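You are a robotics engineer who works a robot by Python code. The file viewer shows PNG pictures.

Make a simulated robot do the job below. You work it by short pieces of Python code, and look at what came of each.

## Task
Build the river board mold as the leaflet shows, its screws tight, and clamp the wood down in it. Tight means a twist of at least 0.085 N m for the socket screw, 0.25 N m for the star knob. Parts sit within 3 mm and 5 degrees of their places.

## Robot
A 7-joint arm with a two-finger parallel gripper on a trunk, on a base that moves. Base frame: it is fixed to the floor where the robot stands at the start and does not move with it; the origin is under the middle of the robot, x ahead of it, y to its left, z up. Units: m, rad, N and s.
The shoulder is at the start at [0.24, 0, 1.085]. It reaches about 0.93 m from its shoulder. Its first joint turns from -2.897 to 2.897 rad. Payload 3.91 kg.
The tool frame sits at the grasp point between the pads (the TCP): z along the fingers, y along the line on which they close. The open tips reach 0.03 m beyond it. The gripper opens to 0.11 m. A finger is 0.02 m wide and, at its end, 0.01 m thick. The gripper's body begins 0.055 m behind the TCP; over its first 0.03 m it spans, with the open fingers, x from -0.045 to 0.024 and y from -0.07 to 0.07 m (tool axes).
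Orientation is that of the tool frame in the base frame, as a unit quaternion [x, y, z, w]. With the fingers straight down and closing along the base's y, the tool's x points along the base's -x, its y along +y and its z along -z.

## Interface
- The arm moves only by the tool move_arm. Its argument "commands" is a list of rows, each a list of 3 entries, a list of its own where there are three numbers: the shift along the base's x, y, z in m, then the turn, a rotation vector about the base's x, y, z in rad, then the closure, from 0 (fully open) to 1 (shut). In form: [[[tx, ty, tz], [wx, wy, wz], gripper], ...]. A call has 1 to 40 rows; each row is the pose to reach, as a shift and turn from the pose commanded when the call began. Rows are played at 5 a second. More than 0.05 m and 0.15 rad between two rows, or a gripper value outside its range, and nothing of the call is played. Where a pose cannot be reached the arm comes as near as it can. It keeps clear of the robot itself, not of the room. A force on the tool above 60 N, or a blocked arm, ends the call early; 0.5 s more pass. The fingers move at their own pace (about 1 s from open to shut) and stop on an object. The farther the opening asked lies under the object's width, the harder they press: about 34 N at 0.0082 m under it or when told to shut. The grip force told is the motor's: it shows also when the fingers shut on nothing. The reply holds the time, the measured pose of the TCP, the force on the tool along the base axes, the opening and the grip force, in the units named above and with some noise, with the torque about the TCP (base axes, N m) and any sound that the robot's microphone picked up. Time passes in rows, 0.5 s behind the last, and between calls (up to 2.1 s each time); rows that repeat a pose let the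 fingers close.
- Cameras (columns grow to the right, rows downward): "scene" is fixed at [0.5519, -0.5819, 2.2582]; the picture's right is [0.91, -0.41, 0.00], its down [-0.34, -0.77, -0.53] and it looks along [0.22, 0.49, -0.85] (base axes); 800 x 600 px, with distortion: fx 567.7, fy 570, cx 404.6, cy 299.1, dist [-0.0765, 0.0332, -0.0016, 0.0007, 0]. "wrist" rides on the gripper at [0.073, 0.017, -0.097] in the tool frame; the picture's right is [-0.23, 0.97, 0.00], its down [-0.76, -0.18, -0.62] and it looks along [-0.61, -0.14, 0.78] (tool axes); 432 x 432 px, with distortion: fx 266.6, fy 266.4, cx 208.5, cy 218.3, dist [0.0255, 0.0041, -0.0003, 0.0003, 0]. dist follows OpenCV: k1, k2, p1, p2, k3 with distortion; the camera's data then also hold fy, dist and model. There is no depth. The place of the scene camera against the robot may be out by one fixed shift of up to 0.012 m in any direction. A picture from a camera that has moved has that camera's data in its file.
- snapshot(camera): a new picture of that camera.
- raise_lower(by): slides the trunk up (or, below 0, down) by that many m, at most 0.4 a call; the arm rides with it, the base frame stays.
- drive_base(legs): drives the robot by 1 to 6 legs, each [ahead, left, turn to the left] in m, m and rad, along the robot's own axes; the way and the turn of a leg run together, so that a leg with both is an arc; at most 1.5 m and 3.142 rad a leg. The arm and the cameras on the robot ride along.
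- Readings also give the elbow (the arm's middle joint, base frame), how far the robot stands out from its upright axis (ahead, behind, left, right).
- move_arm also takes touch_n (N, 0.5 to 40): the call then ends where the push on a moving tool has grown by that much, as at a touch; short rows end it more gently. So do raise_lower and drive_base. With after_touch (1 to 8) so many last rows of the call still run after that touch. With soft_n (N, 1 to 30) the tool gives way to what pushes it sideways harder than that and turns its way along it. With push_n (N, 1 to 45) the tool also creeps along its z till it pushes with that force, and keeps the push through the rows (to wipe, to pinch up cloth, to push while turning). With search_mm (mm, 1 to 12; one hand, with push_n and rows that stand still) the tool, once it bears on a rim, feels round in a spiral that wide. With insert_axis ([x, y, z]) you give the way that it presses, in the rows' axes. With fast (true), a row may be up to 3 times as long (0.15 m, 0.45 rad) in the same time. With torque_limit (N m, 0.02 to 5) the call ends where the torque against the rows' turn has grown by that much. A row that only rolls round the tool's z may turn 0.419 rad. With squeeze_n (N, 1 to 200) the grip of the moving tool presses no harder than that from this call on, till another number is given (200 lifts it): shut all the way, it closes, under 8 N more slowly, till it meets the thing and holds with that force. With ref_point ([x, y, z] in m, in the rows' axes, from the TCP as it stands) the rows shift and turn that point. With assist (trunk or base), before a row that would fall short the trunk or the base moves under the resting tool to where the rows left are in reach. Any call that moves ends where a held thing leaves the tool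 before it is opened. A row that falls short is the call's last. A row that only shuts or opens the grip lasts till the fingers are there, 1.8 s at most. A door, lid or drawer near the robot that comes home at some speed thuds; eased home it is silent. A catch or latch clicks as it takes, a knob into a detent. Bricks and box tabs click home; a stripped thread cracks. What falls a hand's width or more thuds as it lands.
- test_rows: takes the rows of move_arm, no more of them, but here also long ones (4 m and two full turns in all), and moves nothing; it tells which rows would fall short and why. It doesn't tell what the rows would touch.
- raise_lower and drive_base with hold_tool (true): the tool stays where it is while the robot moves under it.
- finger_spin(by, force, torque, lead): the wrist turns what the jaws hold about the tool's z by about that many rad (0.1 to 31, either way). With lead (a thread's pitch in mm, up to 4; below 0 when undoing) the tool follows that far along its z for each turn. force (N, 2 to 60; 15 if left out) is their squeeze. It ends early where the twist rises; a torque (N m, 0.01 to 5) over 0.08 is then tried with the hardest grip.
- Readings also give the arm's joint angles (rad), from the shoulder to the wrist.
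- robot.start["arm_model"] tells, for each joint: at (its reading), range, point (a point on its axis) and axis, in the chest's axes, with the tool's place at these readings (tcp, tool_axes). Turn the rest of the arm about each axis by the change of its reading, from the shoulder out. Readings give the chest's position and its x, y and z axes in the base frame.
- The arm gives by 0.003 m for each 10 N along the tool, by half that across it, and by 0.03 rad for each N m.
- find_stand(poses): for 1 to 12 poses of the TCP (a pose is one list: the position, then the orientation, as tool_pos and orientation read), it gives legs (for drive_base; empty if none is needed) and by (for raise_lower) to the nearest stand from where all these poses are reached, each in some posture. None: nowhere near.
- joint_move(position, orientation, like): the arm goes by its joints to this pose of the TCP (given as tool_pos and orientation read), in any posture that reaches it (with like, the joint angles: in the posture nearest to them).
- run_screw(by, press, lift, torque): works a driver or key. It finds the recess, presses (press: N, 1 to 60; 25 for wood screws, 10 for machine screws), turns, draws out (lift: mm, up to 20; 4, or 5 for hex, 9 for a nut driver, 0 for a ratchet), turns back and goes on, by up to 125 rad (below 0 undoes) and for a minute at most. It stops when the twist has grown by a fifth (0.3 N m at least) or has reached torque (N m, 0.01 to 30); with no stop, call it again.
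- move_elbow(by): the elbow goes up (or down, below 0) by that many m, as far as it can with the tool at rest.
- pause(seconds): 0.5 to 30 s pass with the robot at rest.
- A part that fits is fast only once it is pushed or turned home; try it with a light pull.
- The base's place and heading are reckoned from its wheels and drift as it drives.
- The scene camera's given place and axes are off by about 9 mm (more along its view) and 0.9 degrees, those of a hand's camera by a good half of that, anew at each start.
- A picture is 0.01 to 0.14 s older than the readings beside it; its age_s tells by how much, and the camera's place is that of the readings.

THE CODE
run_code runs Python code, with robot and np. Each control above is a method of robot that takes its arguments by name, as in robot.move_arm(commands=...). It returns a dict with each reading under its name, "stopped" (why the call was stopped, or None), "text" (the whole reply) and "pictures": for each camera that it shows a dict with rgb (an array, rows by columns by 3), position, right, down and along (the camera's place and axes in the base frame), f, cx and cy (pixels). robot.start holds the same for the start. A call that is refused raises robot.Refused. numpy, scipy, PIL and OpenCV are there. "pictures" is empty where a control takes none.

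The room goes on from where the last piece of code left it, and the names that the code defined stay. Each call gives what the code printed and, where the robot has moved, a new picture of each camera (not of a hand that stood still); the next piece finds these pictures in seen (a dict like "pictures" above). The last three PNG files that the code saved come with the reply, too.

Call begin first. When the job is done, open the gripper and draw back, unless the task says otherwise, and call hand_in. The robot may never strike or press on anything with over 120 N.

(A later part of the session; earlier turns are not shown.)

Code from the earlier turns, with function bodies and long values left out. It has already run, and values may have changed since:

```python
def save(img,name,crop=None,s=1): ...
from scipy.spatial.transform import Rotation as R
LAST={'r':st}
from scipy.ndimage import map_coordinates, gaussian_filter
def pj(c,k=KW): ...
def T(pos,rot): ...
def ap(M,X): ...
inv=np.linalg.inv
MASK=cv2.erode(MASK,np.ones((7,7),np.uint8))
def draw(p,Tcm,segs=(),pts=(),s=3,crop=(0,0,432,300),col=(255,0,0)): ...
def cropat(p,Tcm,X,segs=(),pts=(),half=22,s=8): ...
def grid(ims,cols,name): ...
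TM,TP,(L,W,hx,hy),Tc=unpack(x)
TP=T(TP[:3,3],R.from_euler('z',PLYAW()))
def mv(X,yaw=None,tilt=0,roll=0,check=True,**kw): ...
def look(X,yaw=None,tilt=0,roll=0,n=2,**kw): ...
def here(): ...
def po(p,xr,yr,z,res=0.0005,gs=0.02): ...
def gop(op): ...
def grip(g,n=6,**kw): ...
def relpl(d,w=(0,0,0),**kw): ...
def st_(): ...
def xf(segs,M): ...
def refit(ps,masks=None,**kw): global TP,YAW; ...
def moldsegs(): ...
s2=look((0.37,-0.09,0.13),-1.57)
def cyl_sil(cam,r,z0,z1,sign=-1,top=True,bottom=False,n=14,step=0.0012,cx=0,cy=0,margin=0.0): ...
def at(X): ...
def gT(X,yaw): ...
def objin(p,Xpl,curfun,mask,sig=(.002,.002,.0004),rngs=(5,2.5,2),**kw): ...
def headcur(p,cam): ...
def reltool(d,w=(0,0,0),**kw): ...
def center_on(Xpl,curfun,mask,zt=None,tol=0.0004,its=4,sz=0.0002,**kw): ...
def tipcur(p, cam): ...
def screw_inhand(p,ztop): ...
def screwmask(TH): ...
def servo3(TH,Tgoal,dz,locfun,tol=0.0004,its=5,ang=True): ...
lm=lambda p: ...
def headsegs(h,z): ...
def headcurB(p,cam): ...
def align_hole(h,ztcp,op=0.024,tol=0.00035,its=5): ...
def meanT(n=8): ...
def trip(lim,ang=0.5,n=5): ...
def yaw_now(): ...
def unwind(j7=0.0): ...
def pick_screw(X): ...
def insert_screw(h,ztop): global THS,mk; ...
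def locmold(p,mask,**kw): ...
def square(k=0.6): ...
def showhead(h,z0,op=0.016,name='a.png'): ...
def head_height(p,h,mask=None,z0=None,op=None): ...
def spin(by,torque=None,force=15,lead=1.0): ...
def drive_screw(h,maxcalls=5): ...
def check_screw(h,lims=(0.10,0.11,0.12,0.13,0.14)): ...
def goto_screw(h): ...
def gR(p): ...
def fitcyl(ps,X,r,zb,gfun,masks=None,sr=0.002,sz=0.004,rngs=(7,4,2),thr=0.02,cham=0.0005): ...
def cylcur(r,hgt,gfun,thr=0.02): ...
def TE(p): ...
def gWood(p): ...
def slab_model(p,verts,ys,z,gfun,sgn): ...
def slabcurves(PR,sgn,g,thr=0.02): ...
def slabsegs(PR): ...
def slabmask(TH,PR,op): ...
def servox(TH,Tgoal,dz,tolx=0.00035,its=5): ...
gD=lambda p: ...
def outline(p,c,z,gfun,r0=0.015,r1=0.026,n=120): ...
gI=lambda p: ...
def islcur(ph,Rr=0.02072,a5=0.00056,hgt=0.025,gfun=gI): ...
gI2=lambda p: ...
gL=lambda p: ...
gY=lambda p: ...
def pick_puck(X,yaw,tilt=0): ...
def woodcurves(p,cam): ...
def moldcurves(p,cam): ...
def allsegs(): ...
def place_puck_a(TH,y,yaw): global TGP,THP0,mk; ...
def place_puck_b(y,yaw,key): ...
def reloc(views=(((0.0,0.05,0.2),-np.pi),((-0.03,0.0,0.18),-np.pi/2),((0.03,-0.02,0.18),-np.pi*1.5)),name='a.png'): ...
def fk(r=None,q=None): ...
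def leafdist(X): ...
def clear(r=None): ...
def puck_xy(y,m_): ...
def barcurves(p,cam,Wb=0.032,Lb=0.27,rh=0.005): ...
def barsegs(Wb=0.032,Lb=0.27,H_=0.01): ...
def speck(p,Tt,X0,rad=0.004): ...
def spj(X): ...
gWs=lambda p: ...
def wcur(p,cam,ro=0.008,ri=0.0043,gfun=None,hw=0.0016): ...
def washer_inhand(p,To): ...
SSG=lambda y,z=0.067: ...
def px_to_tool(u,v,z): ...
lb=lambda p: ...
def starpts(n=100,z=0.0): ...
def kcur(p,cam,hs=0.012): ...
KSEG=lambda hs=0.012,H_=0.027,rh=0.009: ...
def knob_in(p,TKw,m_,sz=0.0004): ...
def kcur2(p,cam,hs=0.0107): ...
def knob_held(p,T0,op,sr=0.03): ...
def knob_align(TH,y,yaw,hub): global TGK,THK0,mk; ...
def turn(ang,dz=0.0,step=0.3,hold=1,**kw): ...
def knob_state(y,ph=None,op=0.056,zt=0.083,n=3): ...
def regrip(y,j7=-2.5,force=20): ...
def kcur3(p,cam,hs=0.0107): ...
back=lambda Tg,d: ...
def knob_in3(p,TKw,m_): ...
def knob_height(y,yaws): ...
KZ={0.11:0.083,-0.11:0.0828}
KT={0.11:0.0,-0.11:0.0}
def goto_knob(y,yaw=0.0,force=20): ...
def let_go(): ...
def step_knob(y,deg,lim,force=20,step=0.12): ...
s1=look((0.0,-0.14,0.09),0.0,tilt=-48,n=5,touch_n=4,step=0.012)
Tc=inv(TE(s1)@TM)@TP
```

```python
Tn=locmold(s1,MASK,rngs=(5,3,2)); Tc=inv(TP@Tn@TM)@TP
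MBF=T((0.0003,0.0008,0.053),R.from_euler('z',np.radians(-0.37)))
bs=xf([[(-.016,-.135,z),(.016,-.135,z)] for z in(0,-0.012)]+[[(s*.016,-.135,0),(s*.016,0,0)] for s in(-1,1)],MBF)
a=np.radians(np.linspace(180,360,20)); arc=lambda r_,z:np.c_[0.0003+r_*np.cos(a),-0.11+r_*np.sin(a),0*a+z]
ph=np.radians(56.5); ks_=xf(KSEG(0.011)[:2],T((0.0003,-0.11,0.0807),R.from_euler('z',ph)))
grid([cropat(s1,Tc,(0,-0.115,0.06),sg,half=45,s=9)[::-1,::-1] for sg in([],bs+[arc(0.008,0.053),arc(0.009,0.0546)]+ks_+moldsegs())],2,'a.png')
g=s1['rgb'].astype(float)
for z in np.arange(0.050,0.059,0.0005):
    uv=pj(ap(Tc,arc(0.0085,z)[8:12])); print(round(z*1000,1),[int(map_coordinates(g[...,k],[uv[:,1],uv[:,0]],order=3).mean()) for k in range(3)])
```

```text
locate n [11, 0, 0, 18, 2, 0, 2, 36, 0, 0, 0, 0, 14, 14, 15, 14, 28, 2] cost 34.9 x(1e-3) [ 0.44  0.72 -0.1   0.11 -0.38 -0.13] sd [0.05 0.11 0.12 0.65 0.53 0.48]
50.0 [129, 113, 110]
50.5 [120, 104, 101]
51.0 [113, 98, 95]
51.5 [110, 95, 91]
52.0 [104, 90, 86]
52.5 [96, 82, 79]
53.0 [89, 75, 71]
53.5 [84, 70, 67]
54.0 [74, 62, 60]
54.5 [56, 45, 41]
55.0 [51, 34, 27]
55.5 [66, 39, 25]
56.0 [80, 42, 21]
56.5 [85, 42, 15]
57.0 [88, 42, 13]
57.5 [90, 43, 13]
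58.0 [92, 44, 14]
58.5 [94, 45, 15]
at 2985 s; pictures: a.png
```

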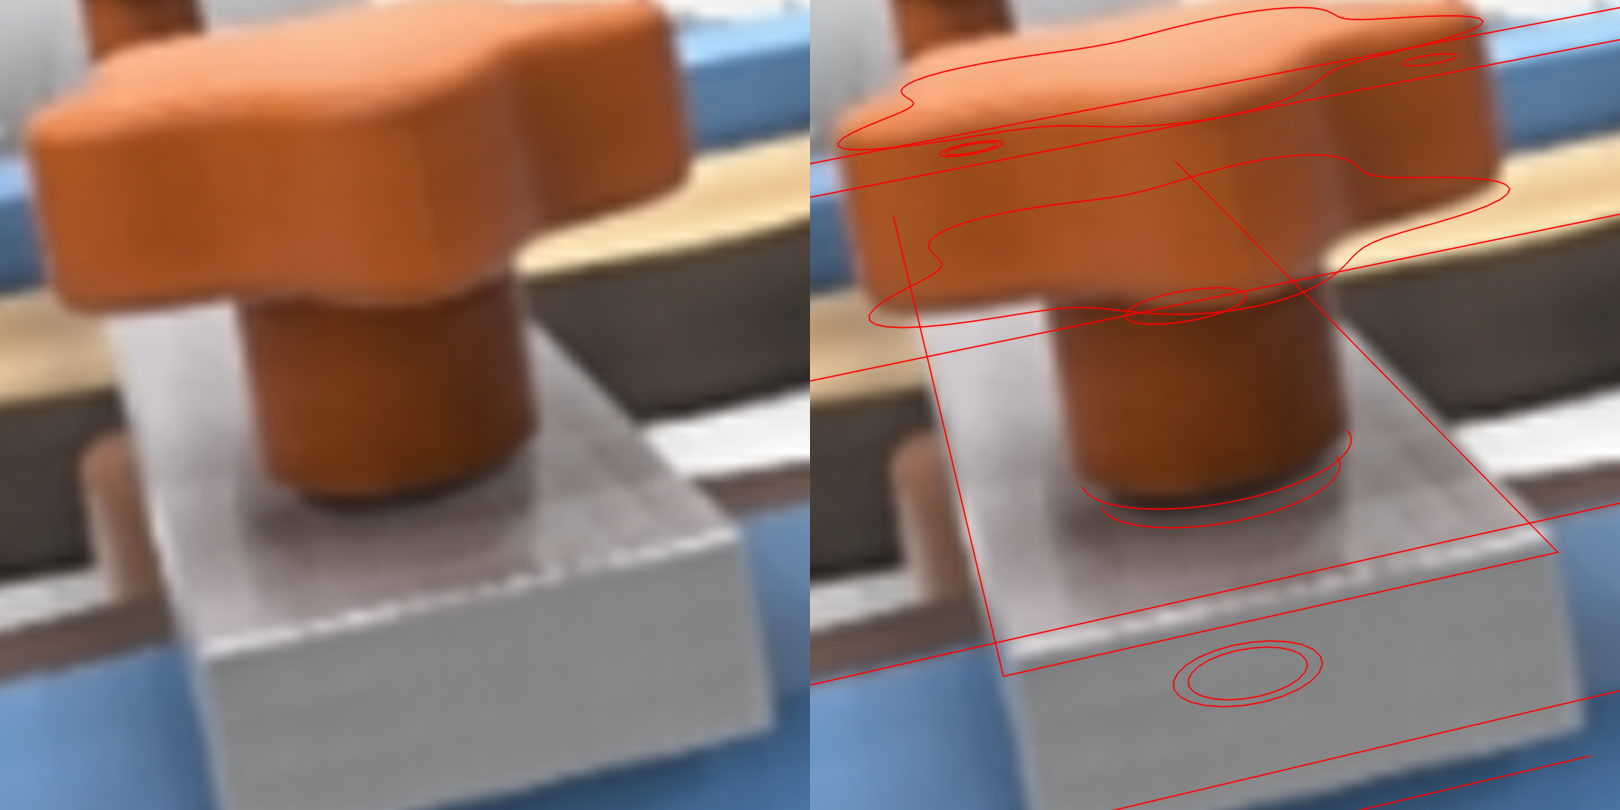

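```python
r=mv((0.0,-0.145,0.135),0.0,tilt=-48,touch_n=5); mv((0.0,-0.12,0.15),0.0); grip(gop(0.056),n=6)
for y in (0.11,-0.11,0.11,-0.11):
    r=step_knob(y,54,0.09,step=0.08)
    if r['stopped']: break
print(KT,KZ)
```

```text
t 2993.1 pos [0.6638, 0.2921, 1.0276] q [-0.055, 0.998, -0.004, 0.0] F [-0.3, 0.6, 0.5] T [-0.04, 0.0, 0.0] open 0.0561 gf 0.0 stopped None
    ['mean force: [0.05, -0.1, -0.05]', "joints allow a turn about the tool's z of: [4.014, -2.094]", 'stops so far: 2, the hardest at 73 N']
knob top [  0.54 110.25  80.76] lobe 39.2 | in tool [-0.81 -0.38 47.63] lobe in tool 14.7 tilt [-0.06  0.23]
knob top [  0.59 110.39  80.59] lobe 39.5 | in tool [ 0.01 -0.18 18.95] lobe in tool 71.6 tilt [-0.29 -0.28]
gripped 0.0409 19.9 [-0.07, -0.04, 0.1]
turned 0.937 F [-2.0, -4.4, 0.2] T [0.05, 0.01, 0.05] z 0.0989 open 0.0409 None []
== knob 0.11 total 772 rest (array([ 0.02, -0.08,  0.04]), array([-1.96, -3.44, -0.04]))
knob top [   0.45 -109.39   80.85] lobe 56.0 | in tool [ 0.11  0.39 48.02] lobe in tool 69.9 tilt [0.04 0.08]
knob top [   0.56 -109.28   80.83] lobe 56.2 | in tool [-0.54  0.01 19.01] lobe in tool 71.7 tilt [0.04 0.1 ]
gripped 0.041 19.2 [-0.03, 0.11, -0.04]
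turned 0.929 F [-0.5, 0.3, -0.1] T [0.04, -0.01, 0.06] z 0.0993 open 0.041 None []
== knob -0.11 total 765 rest (array([ 0.02,  0.01, -0.02]), array([ 0.3 , -0.32, -0.11]))
knob top [  0.47 110.28  80.79] lobe 57.3 | in tool [ 0.09 -1.94 48.52] lobe in tool 68.7 tilt [-0.16  0.11]
knob top [  0.59 110.38  80.46] lobe 57.5 | in tool [-0.31 -0.27 18.65] lobe in tool 71.6 tilt [-0.25  0.09]
gripped 0.0409 19.1 [0.12, -0.4, 0.1]
turned 0.876 F [-0.9, -0.8, 0.1] T [0.03, -0.04, -0.05] z 0.099 open 0.0409 stopped in row 12: the torque grew by the amount asked; the commanded pose is now the measured one []
== knob 0.11 total 822 rest (array([ 0.01, -0.01, -0.04]), array([-0.22, -0.66,  0.09]))
{0.11: np.float64(822.022548674192), -0.11: np.float64(764.7840649406228)} {0.11: np.float64(0.08014575503932572), -0.11: np.float64(0.08014449977451173)}
at 3039 s; pictures: scene, wrist
```

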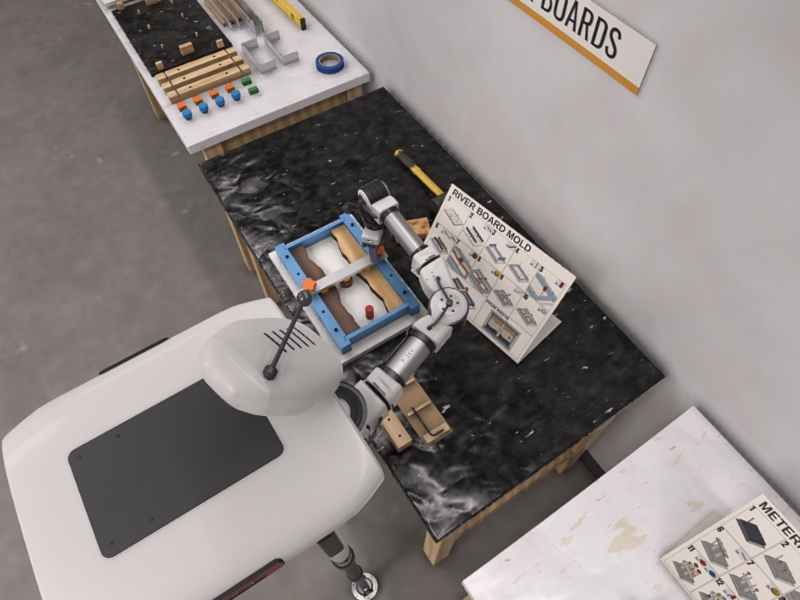

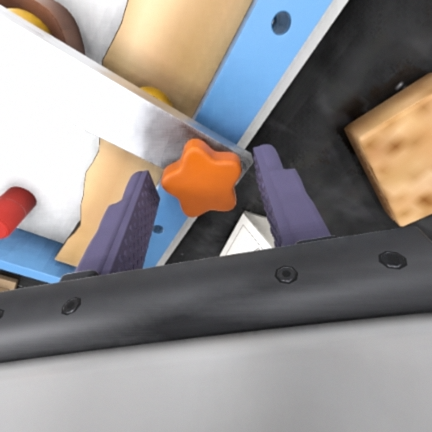

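```python
for y,lim in ((-0.11,0.09),(0.11,0.18),(-0.11,0.18)):
    r=step_knob(y,108,lim,force=200,step=0.06)
    if not r['stopped']: break
print(KT,KZ)
```

```text
knob top [   0.43 -109.4    80.76] lobe 2.3 | in tool [-0.34 -1.22 49.01] lobe in tool 52.1 tilt [-0.04 -0.02]
knob top [   0.11 -108.74   80.45] lobe 2.1 | in tool [-0.03 -0.05 17.6 ] lobe in tool 36.4 tilt [0.24 0.28]
gripped 0.0406 34.1 [-0.02, 0.06, -0.13]
turned 0.805 F [0.2, -0.5, 0.1] T [-0.01, 0.0, -0.1] z 0.0976 open 0.0406 stopped in row 16: the torque grew by the amount asked; the commanded pose is now the measured one []
== knob -0.11 total 811 rest (array([-0.02, -0.04, -0.05]), array([-0.11,  0.37,  0.18]))
knob top [  0.51 110.31  80.57] lobe 7.2 | in tool [-0.78 -0.91 47.59] lobe in tool 46.7 tilt [-0.21 -0.08]
knob top [  0.69 110.26  80.33] lobe 7.2 | in tool [ 0.18 -0.24 18.53] lobe in tool 36.0 tilt [-0.22  0.02]
gripped 0.0404 34.2 [-0.18, -0.18, 0.0]
turned 0.899 F [-0.9, -0.4, 1.1] T [0.05, -0.05, -0.1] z 0.0978 open 0.0404 stopped in row 17: the torque grew by the amount asked; the commanded pose is now the measured one []
== knob 0.11 total 874 rest (array([ 0.04,  0.  , -0.04]), array([-0.09, -0.87, -0.18]))
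knob top [   0.48 -109.43   80.1 ] lobe 27.9 | in tool [-1.04 -0.35 48.54] lobe in tool 25.8 tilt [-0.07 -0.16]
knob top [   0.37 -109.27   80.5 ] lobe 27.7 | in tool [ 0.13  0.04 18.3 ] lobe in tool 36.1 tilt [-0.02 -0.12]
gripped 0.0407 34.4 [0.14, 0.21, 0.01]
turned 0.789 F [-0.3, -1.4, -0.3] T [0.02, 0.03, -0.09] z 0.0985 open 0.0407 stopped in row 15: the torque grew by the amount asked; the commanded pose is now the measured one []
== knob -0.11 total 856 rest (array([-0.01,  0.02, -0.03]), array([-0.43, -0.5 ,  0.32]))
{0.11: np.float64(873.5314544564529), -0.11: np.float64(856.113537484476)} {0.11: np.float64(0.0799669046720262), -0.11: np.float64(0.07982738355040112)}
at 3088 s; pictures: scene, wrist
```

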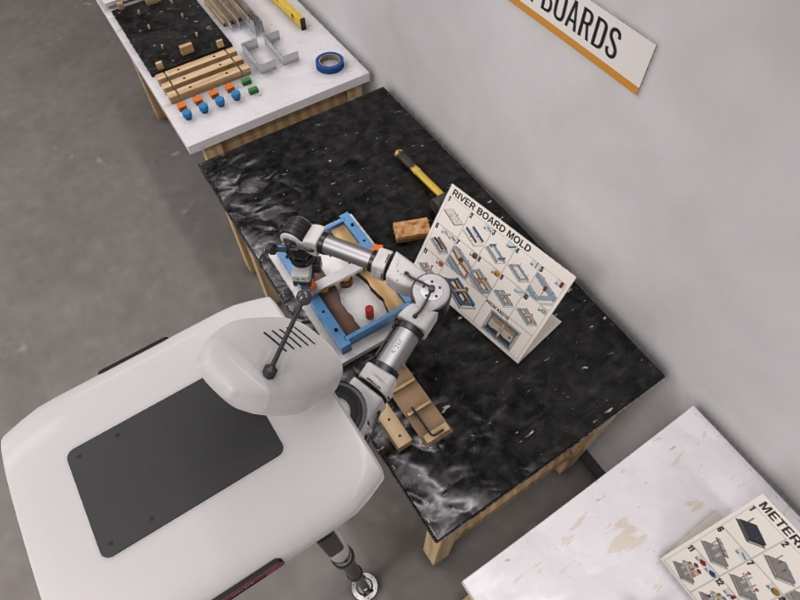

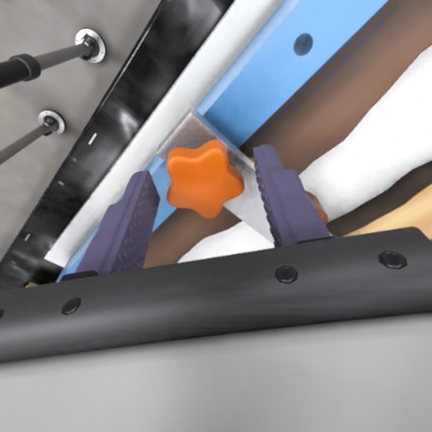

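```python
for y,lim in ((0.11,0.27),(-0.11,0.27),(0.11,0.35),(-0.11,0.35)):
    r=step_knob(y,80,lim,force=200,step=0.05)
    print([l for l in r['text'].split('\n') if not any(l.startswith(k) for k in ['time_s','tool_pos','orientation','contact_force','torque:','opening','gripper_force','joint','elbow','trunk travel','robot x','stands out','chest'])])
    if not r['stopped']: break
print(KT,KZ)
```

```text
knob top [  0.57 110.3   80.28] lobe 28.4 | in tool [ 1.55 -0.99 49.42] lobe in tool 25.6 tilt [-0.11  0.03]
knob top [  0.47 110.41  80.08] lobe 28.2 | in tool [-0.82  0.05 18.35] lobe in tool 36.2 tilt [-0.12  0.02]
knob top [  0.53 110.35  80.22] lobe 28.3 | in tool [ 0.13  0.02 18.38] lobe in tool 36.1 tilt [-0.15  0.  ]
gripped 0.0407 33.7 [-0.06, 0.14, 0.03]
turned 0.537 F [-0.8, 0.6, 0.4] T [0.0, -0.01, -0.11] z 0.0987 open 0.0407 stopped in row 13: the torque grew by the amount asked; the commanded pose is now the measured one []
== knob 0.11 total 904 rest (array([ 0.01,  0.  , -0.08]), array([-0.53, -0.4 ,  0.39]))
['stops so far: 2, the hardest at 73 N', 'stopped in row 13: the torque grew by the amount asked; the commanded pose is now the measured one']
knob top [   0.4  -109.38   80.25] lobe 54.9 | in tool [-0.84 -0.93 49.1 ] lobe in tool 71.1 tilt [ 0.12 -0.48]
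knob top [   0.53 -109.23   80.31] lobe 55.1 | in tool [-0.42 -0.36 18.37] lobe in tool 71.7 tilt [ 0.15 -0.53]
gripped 0.0406 33.6 [-0.25, -0.07, 0.18]
turned 0.617 F [-0.6, 0.3, 1.0] T [-0.01, -0.01, -0.13] z 0.0976 open 0.0406 stopped in row 14: the torque grew by the amount asked; the commanded pose is now the measured one []
== knob -0.11 total 891 rest (array([-0.01, -0.02, -0.04]), array([-0.36,  0.02,  0.19]))
['stops so far: 2, the hardest at 73 N', 'stopped in row 14: the torque grew by the amount asked; the commanded pose is now the measured one']
knob top [  0.6  110.25  80.34] lobe 69.7 | in tool [-0.16 -2.48 49.94] lobe in tool 56.4 tilt [-0.09  0.3 ]
knob top [  0.45 110.35  79.97] lobe 69.7 | in tool [-0.69  0.76 18.17] lobe in tool 0.1 tilt [ 0.19 -0.23]
knob top [  0.39 110.39  79.89] lobe 69.7 | in tool [-0.12 -0.07 18.43] lobe in tool 0.1 tilt [ 0.25 -0.26]
gripped 0.0407 34.0 [-0.1, 0.08, 0.04]
turned 0.383 F [-0.3, -0.6, 0.5] T [0.0, -0.05, -0.14] z 0.0969 open 0.0407 stopped in row 9: the torque grew by the amount asked; the commanded pose is now the measured one []
== knob 0.11 total 926 rest (array([-0.01,  0.01, -0.1 ]), array([-0.27,  0.23, -0.52]))
['stops so far: 2, the hardest at 73 N', 'stopped in row 9: the torque grew by the amount asked; the commanded pose is now the measured one']
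knob top [   0.43 -109.35   80.17] lobe 19.9 | in tool [ 1.69 -0.32 47.98] lobe in tool 34.1 tilt [ 0.03 -0.08]
knob top [   0.41 -109.26   80.24] lobe 19.9 | in tool [-0.94  0.06 19.18] lobe in tool 35.9 tilt [ 0.11 -0.06]
knob top [   0.37 -109.25   80.27] lobe 19.8 | in tool [-1.03  0.08 19.03] lobe in tool 35.9 tilt [ 0.1  -0.06]
gripped 0.0406 34.0 [0.08, -0.05, 0.03]
turned 0.439 F [-0.7, -1.1, -0.5] T [0.02, 0.02, -0.14] z 0.0973 open 0.0406 stopped in row 11: the torque grew by the amount asked; the commanded pose is now the measured one []
== knob -0.11 total 917 rest (array([-0.03,  0.02, -0.09]), array([-0.26, -0.32, -0.45]))
['stops so far: 2, the hardest at 73 N', 'stopped in row 11: the torque grew by the amount asked; the commanded pose is now the measured one']
{0.11: np.float64(926.2435716084888), -0.11: np.float64(916.6178806502909)} {0.11: np.float64(0.07978387648747053), -0.11: np.float64(0.07961729902551981)}
at 3150 s; pictures: scene, wrist
```

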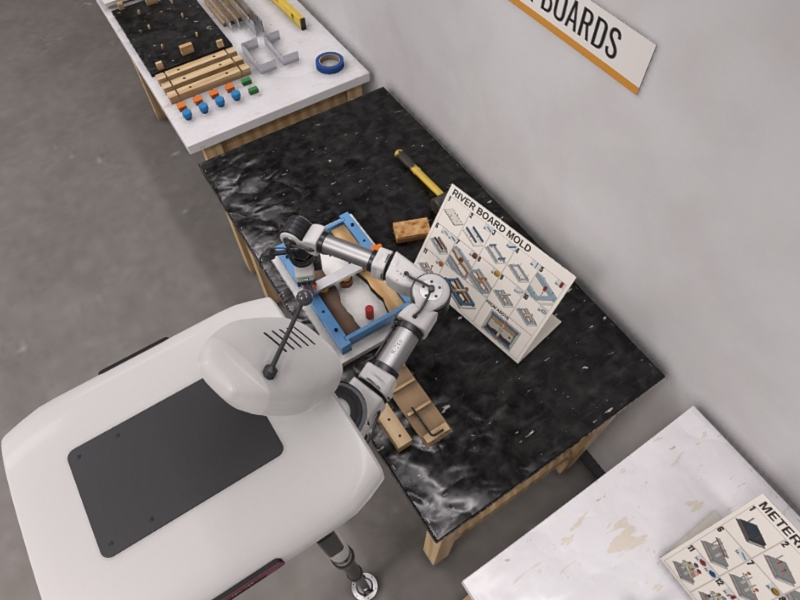

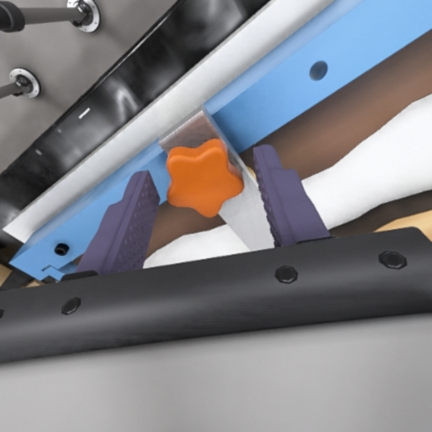

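```python
def verify_knob(y,lim):
    goto_knob(y,force=200); j0=LAST['r']['joint angles'][6]
    p,Tn,To,M0_=knob_state(y,op=0.041,zt=0.080,n=2)
    r=turn(0.15,step=0.015,torque_limit=lim)
    let_go(); p,Tn,To,M1_=knob_state(y,zt=0.080,n=2)
for y in (0.11,-0.11): verify_knob(y,0.30)
```

```text
knob top [  0.5  110.32  80.25] lobe 48.4 | in tool [ 1.02 -1.91 46.83] lobe in tool 5.6 tilt [0.09 0.31]
knob top [  0.66 110.27  80.16] lobe 48.6 | in tool [ 0.27 -0.57 19.28] lobe in tool 71.6 tilt [0.11 0.33]
gripped 0.0407 34.2 [0.06, -0.34, 0.05]
knob top [  0.62 110.26  80.22] lobe 48.5 | in tool [ 0.3  -0.02 19.29] lobe in tool 71.6 tilt [0.21 0.31]
turned 0.01 F [0.2, -0.1, 0.5] T [-0.01, 0.01, -0.12] z 0.0989 open 0.0407 stopped in row 3: the torque grew by the amount asked; the commanded pose is now the measured one []
knob top [  0.68 110.26  80.18] lobe 48.3 | in tool [ 0.29  0.01 19.38] lobe in tool 71.8 tilt [0.18 0.3 ]
knob top [   0.53 -109.42   80.22] lobe 66.9 | in tool [-0.72  0.4  47.66] lobe in tool 58.9 tilt [0.  0.2]
knob top [   0.3  -109.2    80.14] lobe 67.2 | in tool [-0.77  0.2  19.09] lobe in tool 71.5 tilt [0.04 0.17]
knob top [   0.28 -109.2    80.14] lobe 67.2 | in tool [-0.71  0.23 19.29] lobe in tool 71.5 tilt [0.04 0.18]
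gripped 0.0404 34.1 [-0.01, -0.2, 0.08]
knob top [   0.32 -109.22   80.28] lobe 67.1 | in tool [ 0.61 -0.08 19.25] lobe in tool 71.9 tilt [ 0.13 -0.06]
turned 0.012 F [-0.5, -0.7, 0.3] T [-0.01, 0.04, -0.15] z 0.0984 open 0.0404 stopped in row 3: the torque grew by the amount asked; the commanded pose is now the measured one []
knob top [   0.31 -109.23   80.24] lobe 66.7 | in tool [ 0.63 -0.08 19.31] lobe in tool 71.9 tilt [ 0.12 -0.07]
at 3174 s; pictures: scene, wrist
```

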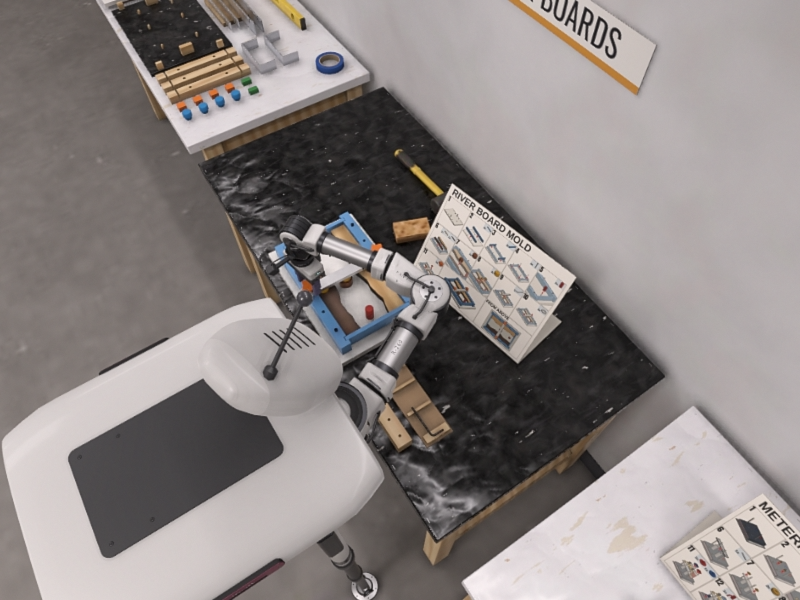

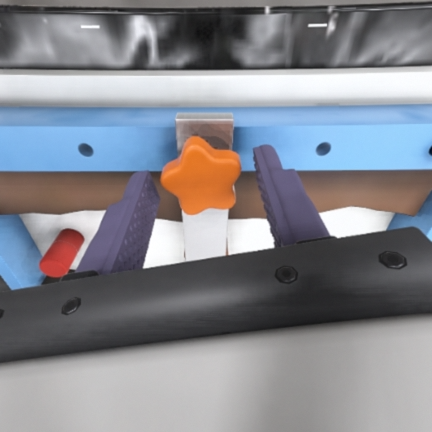

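```python
relpl((0,0,0.05),hold=0,touch_n=6); grip(0.0,n=5)
f1=look((0.0,-0.06,0.21),0.0,n=3)
f2=look((0.0,0.0,0.2),-np.pi/2,n=3)
f3=look((0.0,0.07,0.22),-np.pi,n=3)
f4=look((0.13,0.04,0.18),-np.pi,n=3)
f5=look((-0.13,0.04,0.18),-np.pi,n=3)
FS=[f1,f2,f3,f4,f5]
refit(FS,rngs=(5,2.5,2),sig=(.002,.002,.0005,.003))
grid([draw(p,inv(p['Tt']@TM)@TP,allsegs(),s=2) for p in (f1,f3,f4,f5)],2,'a.png')
save(po(f3,(-0.22,0.22),(-0.15,0.15),0.024,0.0004),'b.png'); save(po(f1,(-0.22,0.22),(-0.15,0.15),0.024,0.0004),'c.png')
```

```text
t 3178.8 pos [0.6756, 0.2921, 1.0265] q [-0.165, 0.986, -0.001, 0.0] F [-0.2, 0.7, -0.5] T [0.0, -0.01, -0.01] open 0.11 gf 0.0 stopped None
    ['mean force: [-0.25, -0.01, 0.04]', "joints allow a turn about the tool's z of: [4.363, -1.745]", 'stops so far: 2, the hardest at 73 N']
fitN n [406, 169, 413, 269, 250] cost 194.7 shift mm [ 0.69  0.04 -0.36] yaw -0.02 sd [0.21 0.21 0.19] 0.03
at 3192 s; pictures: scene, wrist, a.png, b.png, c.png
```

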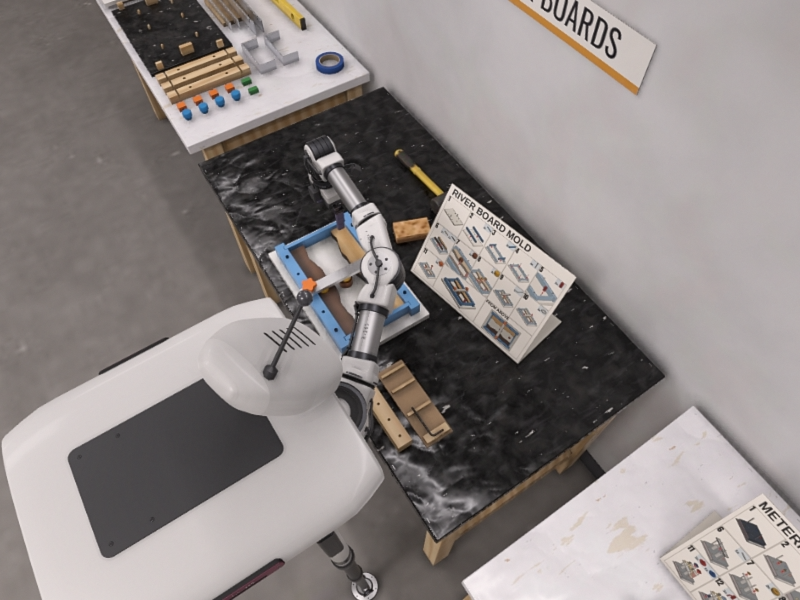

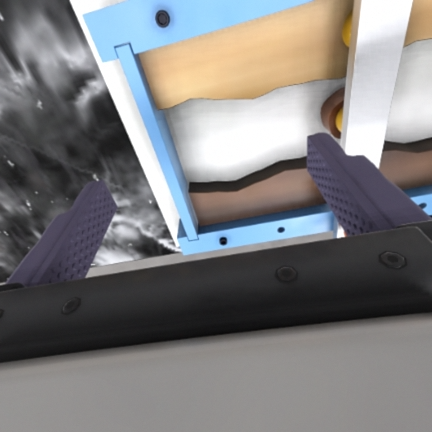

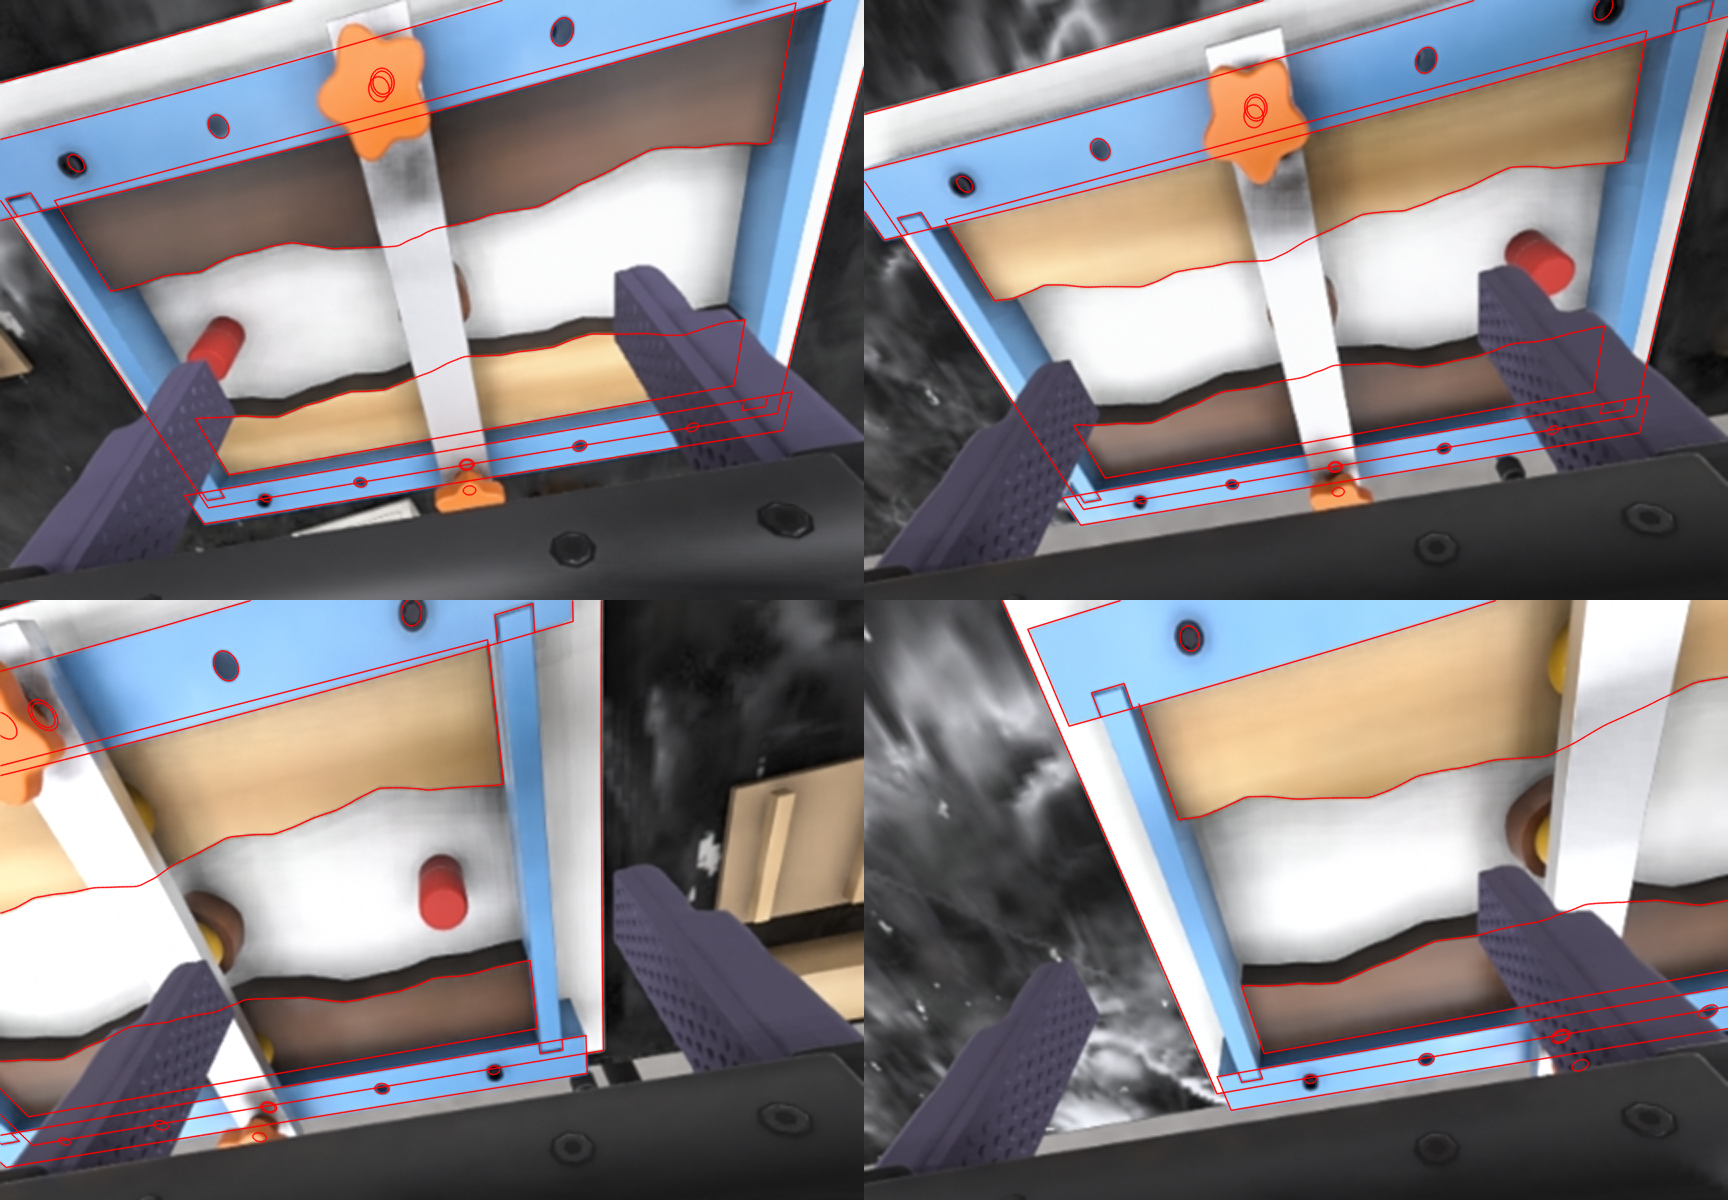

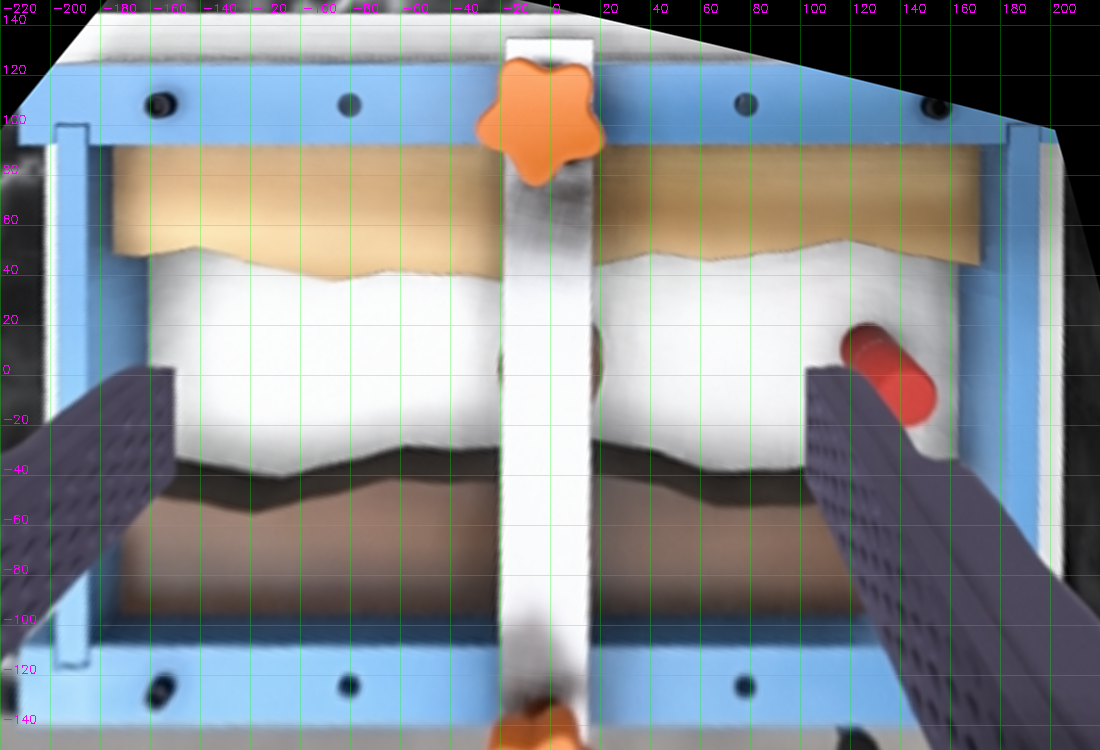

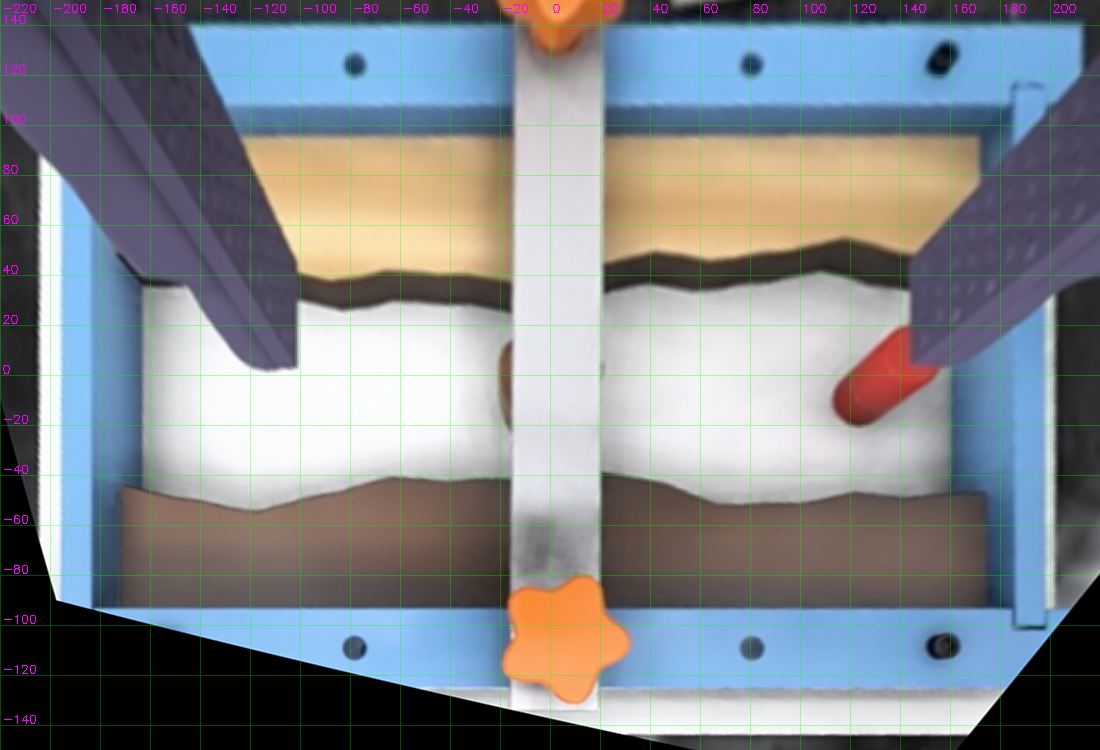

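```python
mv((-0.13,0.0,0.17),-np.pi/2)
mv((-0.14,0.0,0.15),-np.pi/2,tilt=-25)
s2=look((-0.135,0.0,0.115),-np.pi/2,tilt=-25,n=4,touch_n=5)
Tn=locmold(s2,MASK,rngs=(5,3,2)); Tc=inv(TP@Tn@TM)@TP
a=np.radians(np.linspace(90,270,20)); arc=lambda y,r_,z:np.c_[r_*np.cos(a),y+r_*np.sin(a),0*a+z]
sg=[arc(y,0.015,0.024) for y in(-.07,0,.07)]+[arc(0,0.0207,z) for z in(0,0.024)]+[[(-.016,-.135,z),(-.016,.135,z)] for z in(.042,.054)]
save(draw(s2,Tc,sg,s=4,crop=(20,110,432,280)),'a.png')
save(s2['rgb'],'b.png',crop=(20,110,432,280),s=4)
```

```text
Traceback (most recent call last):
  File "code203", line 2, in <module>
    mv((-0.14,0.0,0.15),-np.pi/2,tilt=-25)
    ~~^^^^^^^^^^^^^^^^^^^^^^^^^^^^^^^^^^^^
  File "code24", line 49, in mv
    if not t.startswith('every'): raise RuntimeError('unreachable %s: %s'%(X,t))
                                  ^^^^^^^^^^^^^^^^^^^^^^^^^^^^^^^^^^^^^^^^^^^^^^
RuntimeError: unreachable (-0.14, 0.0, 0.15): would fall short: row 5 (row 5: joint 6 at its end (1 is at the shoulder); short by 0.004 m and 0.087 rad; no clear posture reaches the last pose from here; it does with the base 0.071 m ahead and 0.071 to the left; it does with the tool turned by [0.524, 0.052, 0.0] rad about the base axes; with assist the robot looks for a place from which the rows are in reach)
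at 3196 s; pictures: scene, wrist
```

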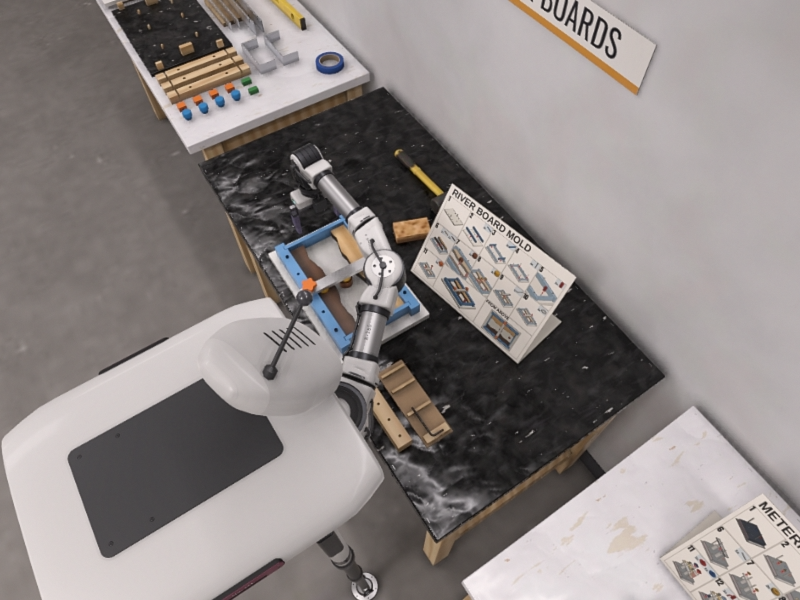

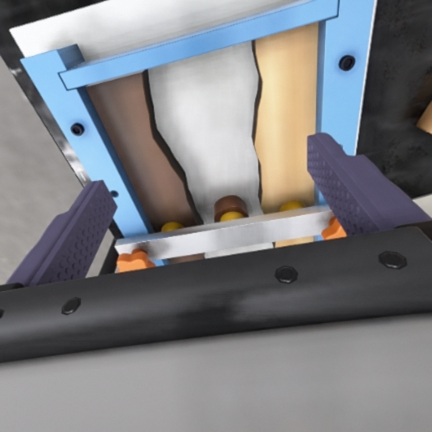

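```python
mv((-0.08,0.0,0.15),-np.pi/2,tilt=-12)
s2=look((-0.08,0.0,0.11),-np.pi/2,tilt=-12,n=4,touch_n=5)
Tn=locmold(s2,MASK,rngs=(5,3,2)); Tc=inv(TP@Tn@TM)@TP
a=np.radians(np.linspace(90,270,20)); arc=lambda y,r_,z:np.c_[r_*np.cos(a),y+r_*np.sin(a),0*a+z]
sg=[arc(y,0.015,0.024) for y in(-.07,0,.07)]+[arc(0,0.0207,z) for z in(0,0.024)]+[[(-.016,-.135,z),(-.016,.135,z)] for z in(.042,.054)]
save(draw(s2,Tc,sg,s=4,crop=(20,110,432,280)),'a.png')
save(s2['rgb'],'b.png',crop=(20,110,432,280),s=4)
```

```text
locate n [0, 0, 0, 17, 0, 0, 0, 14, 14, 0, 0, 0, 0, 14, 0, 0, 37, 39] cost 39.7 x(1e-3) [-0.83 -0.44  0.48 -0.57  0.71 -0.2 ] sd [0.1  0.11 0.07 0.81 1.11 0.52]
at 3199 s; pictures: scene, wrist, a.png, b.png
```

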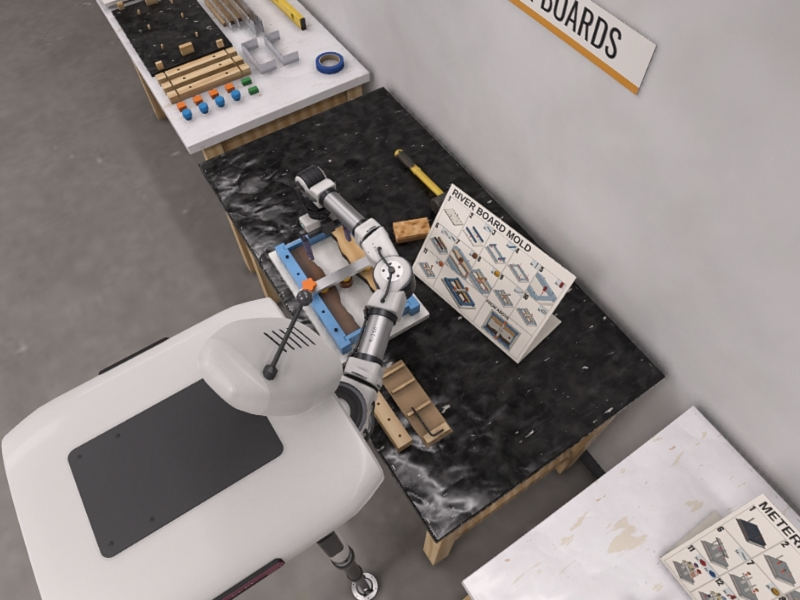

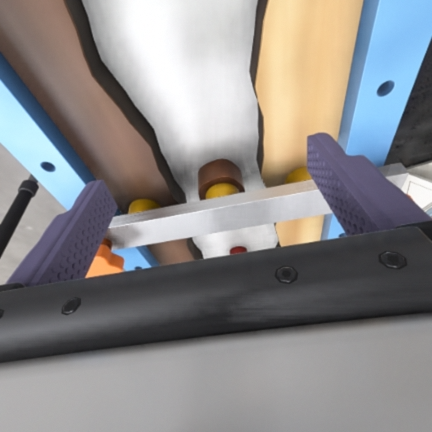

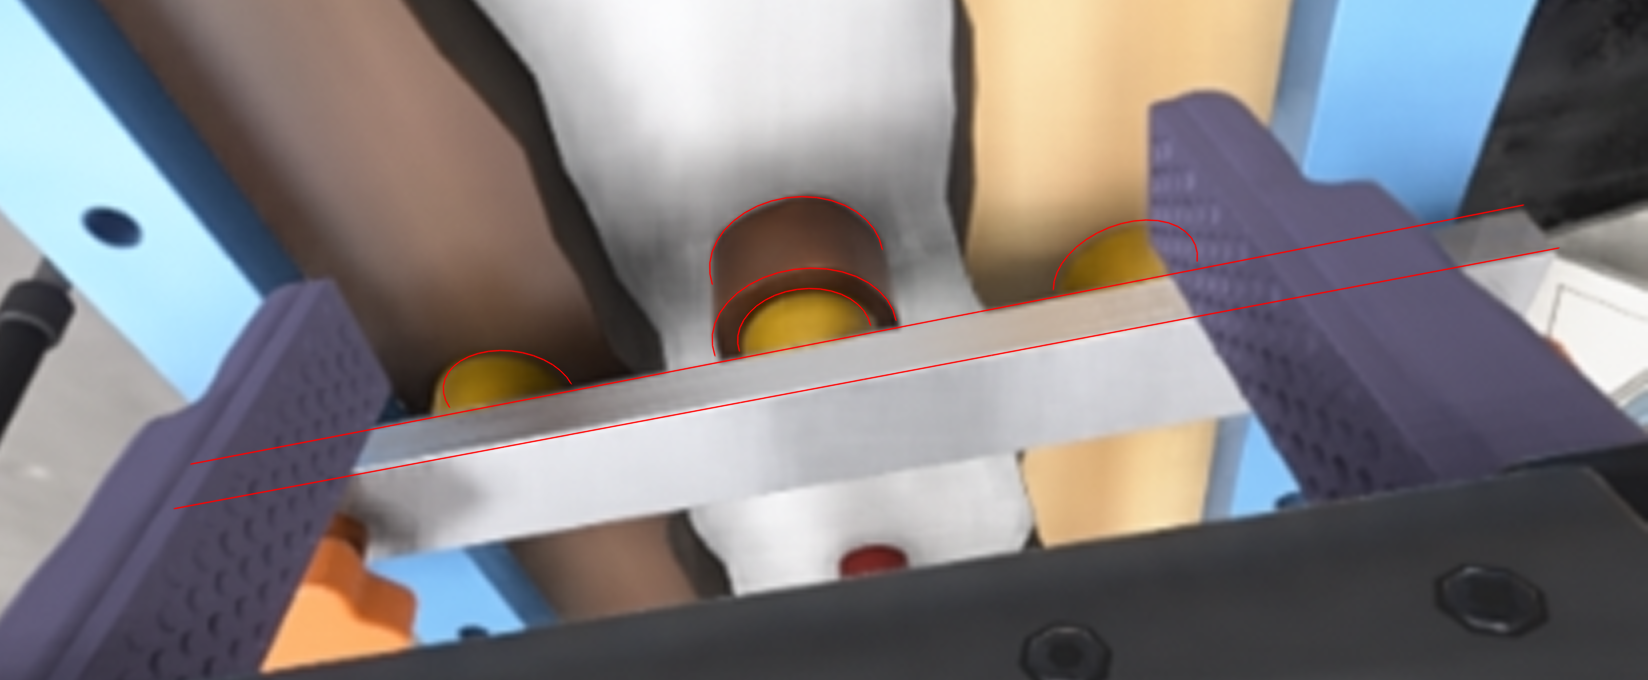

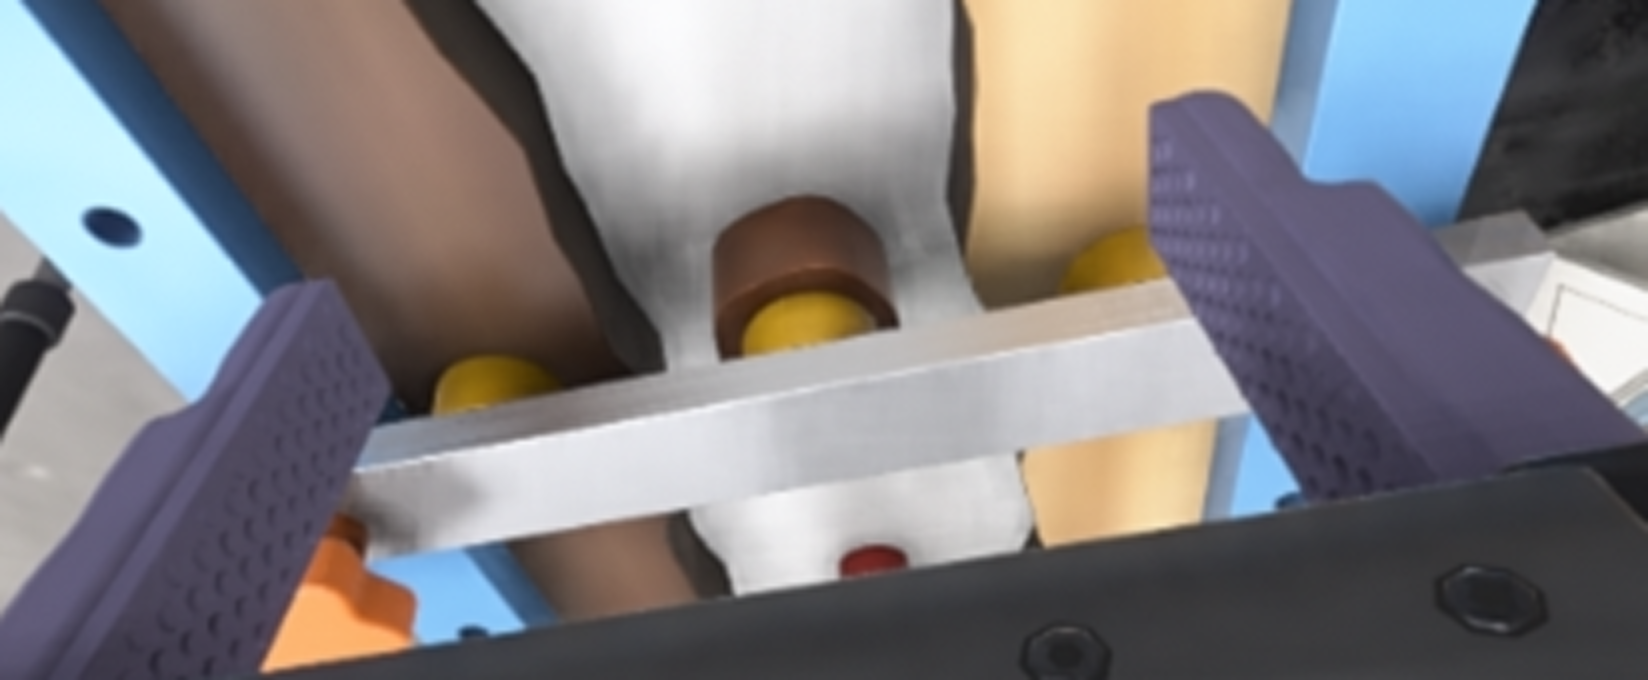

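```python
import inspect
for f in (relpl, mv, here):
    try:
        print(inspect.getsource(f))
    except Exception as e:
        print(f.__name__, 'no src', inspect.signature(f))
print(here())
r = relpl((0,0,0.1),hold=0)
print(here())
```

```text
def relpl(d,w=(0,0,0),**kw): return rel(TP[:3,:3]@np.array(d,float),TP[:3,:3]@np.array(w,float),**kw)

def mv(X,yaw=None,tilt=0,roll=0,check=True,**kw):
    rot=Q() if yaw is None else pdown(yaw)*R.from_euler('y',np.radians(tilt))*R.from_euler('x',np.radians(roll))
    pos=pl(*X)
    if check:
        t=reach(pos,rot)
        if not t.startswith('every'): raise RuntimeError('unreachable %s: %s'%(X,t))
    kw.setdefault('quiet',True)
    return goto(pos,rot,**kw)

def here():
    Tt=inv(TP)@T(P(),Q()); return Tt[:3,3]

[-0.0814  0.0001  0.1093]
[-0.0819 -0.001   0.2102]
at 3200 s; pictures: scene, wrist
```

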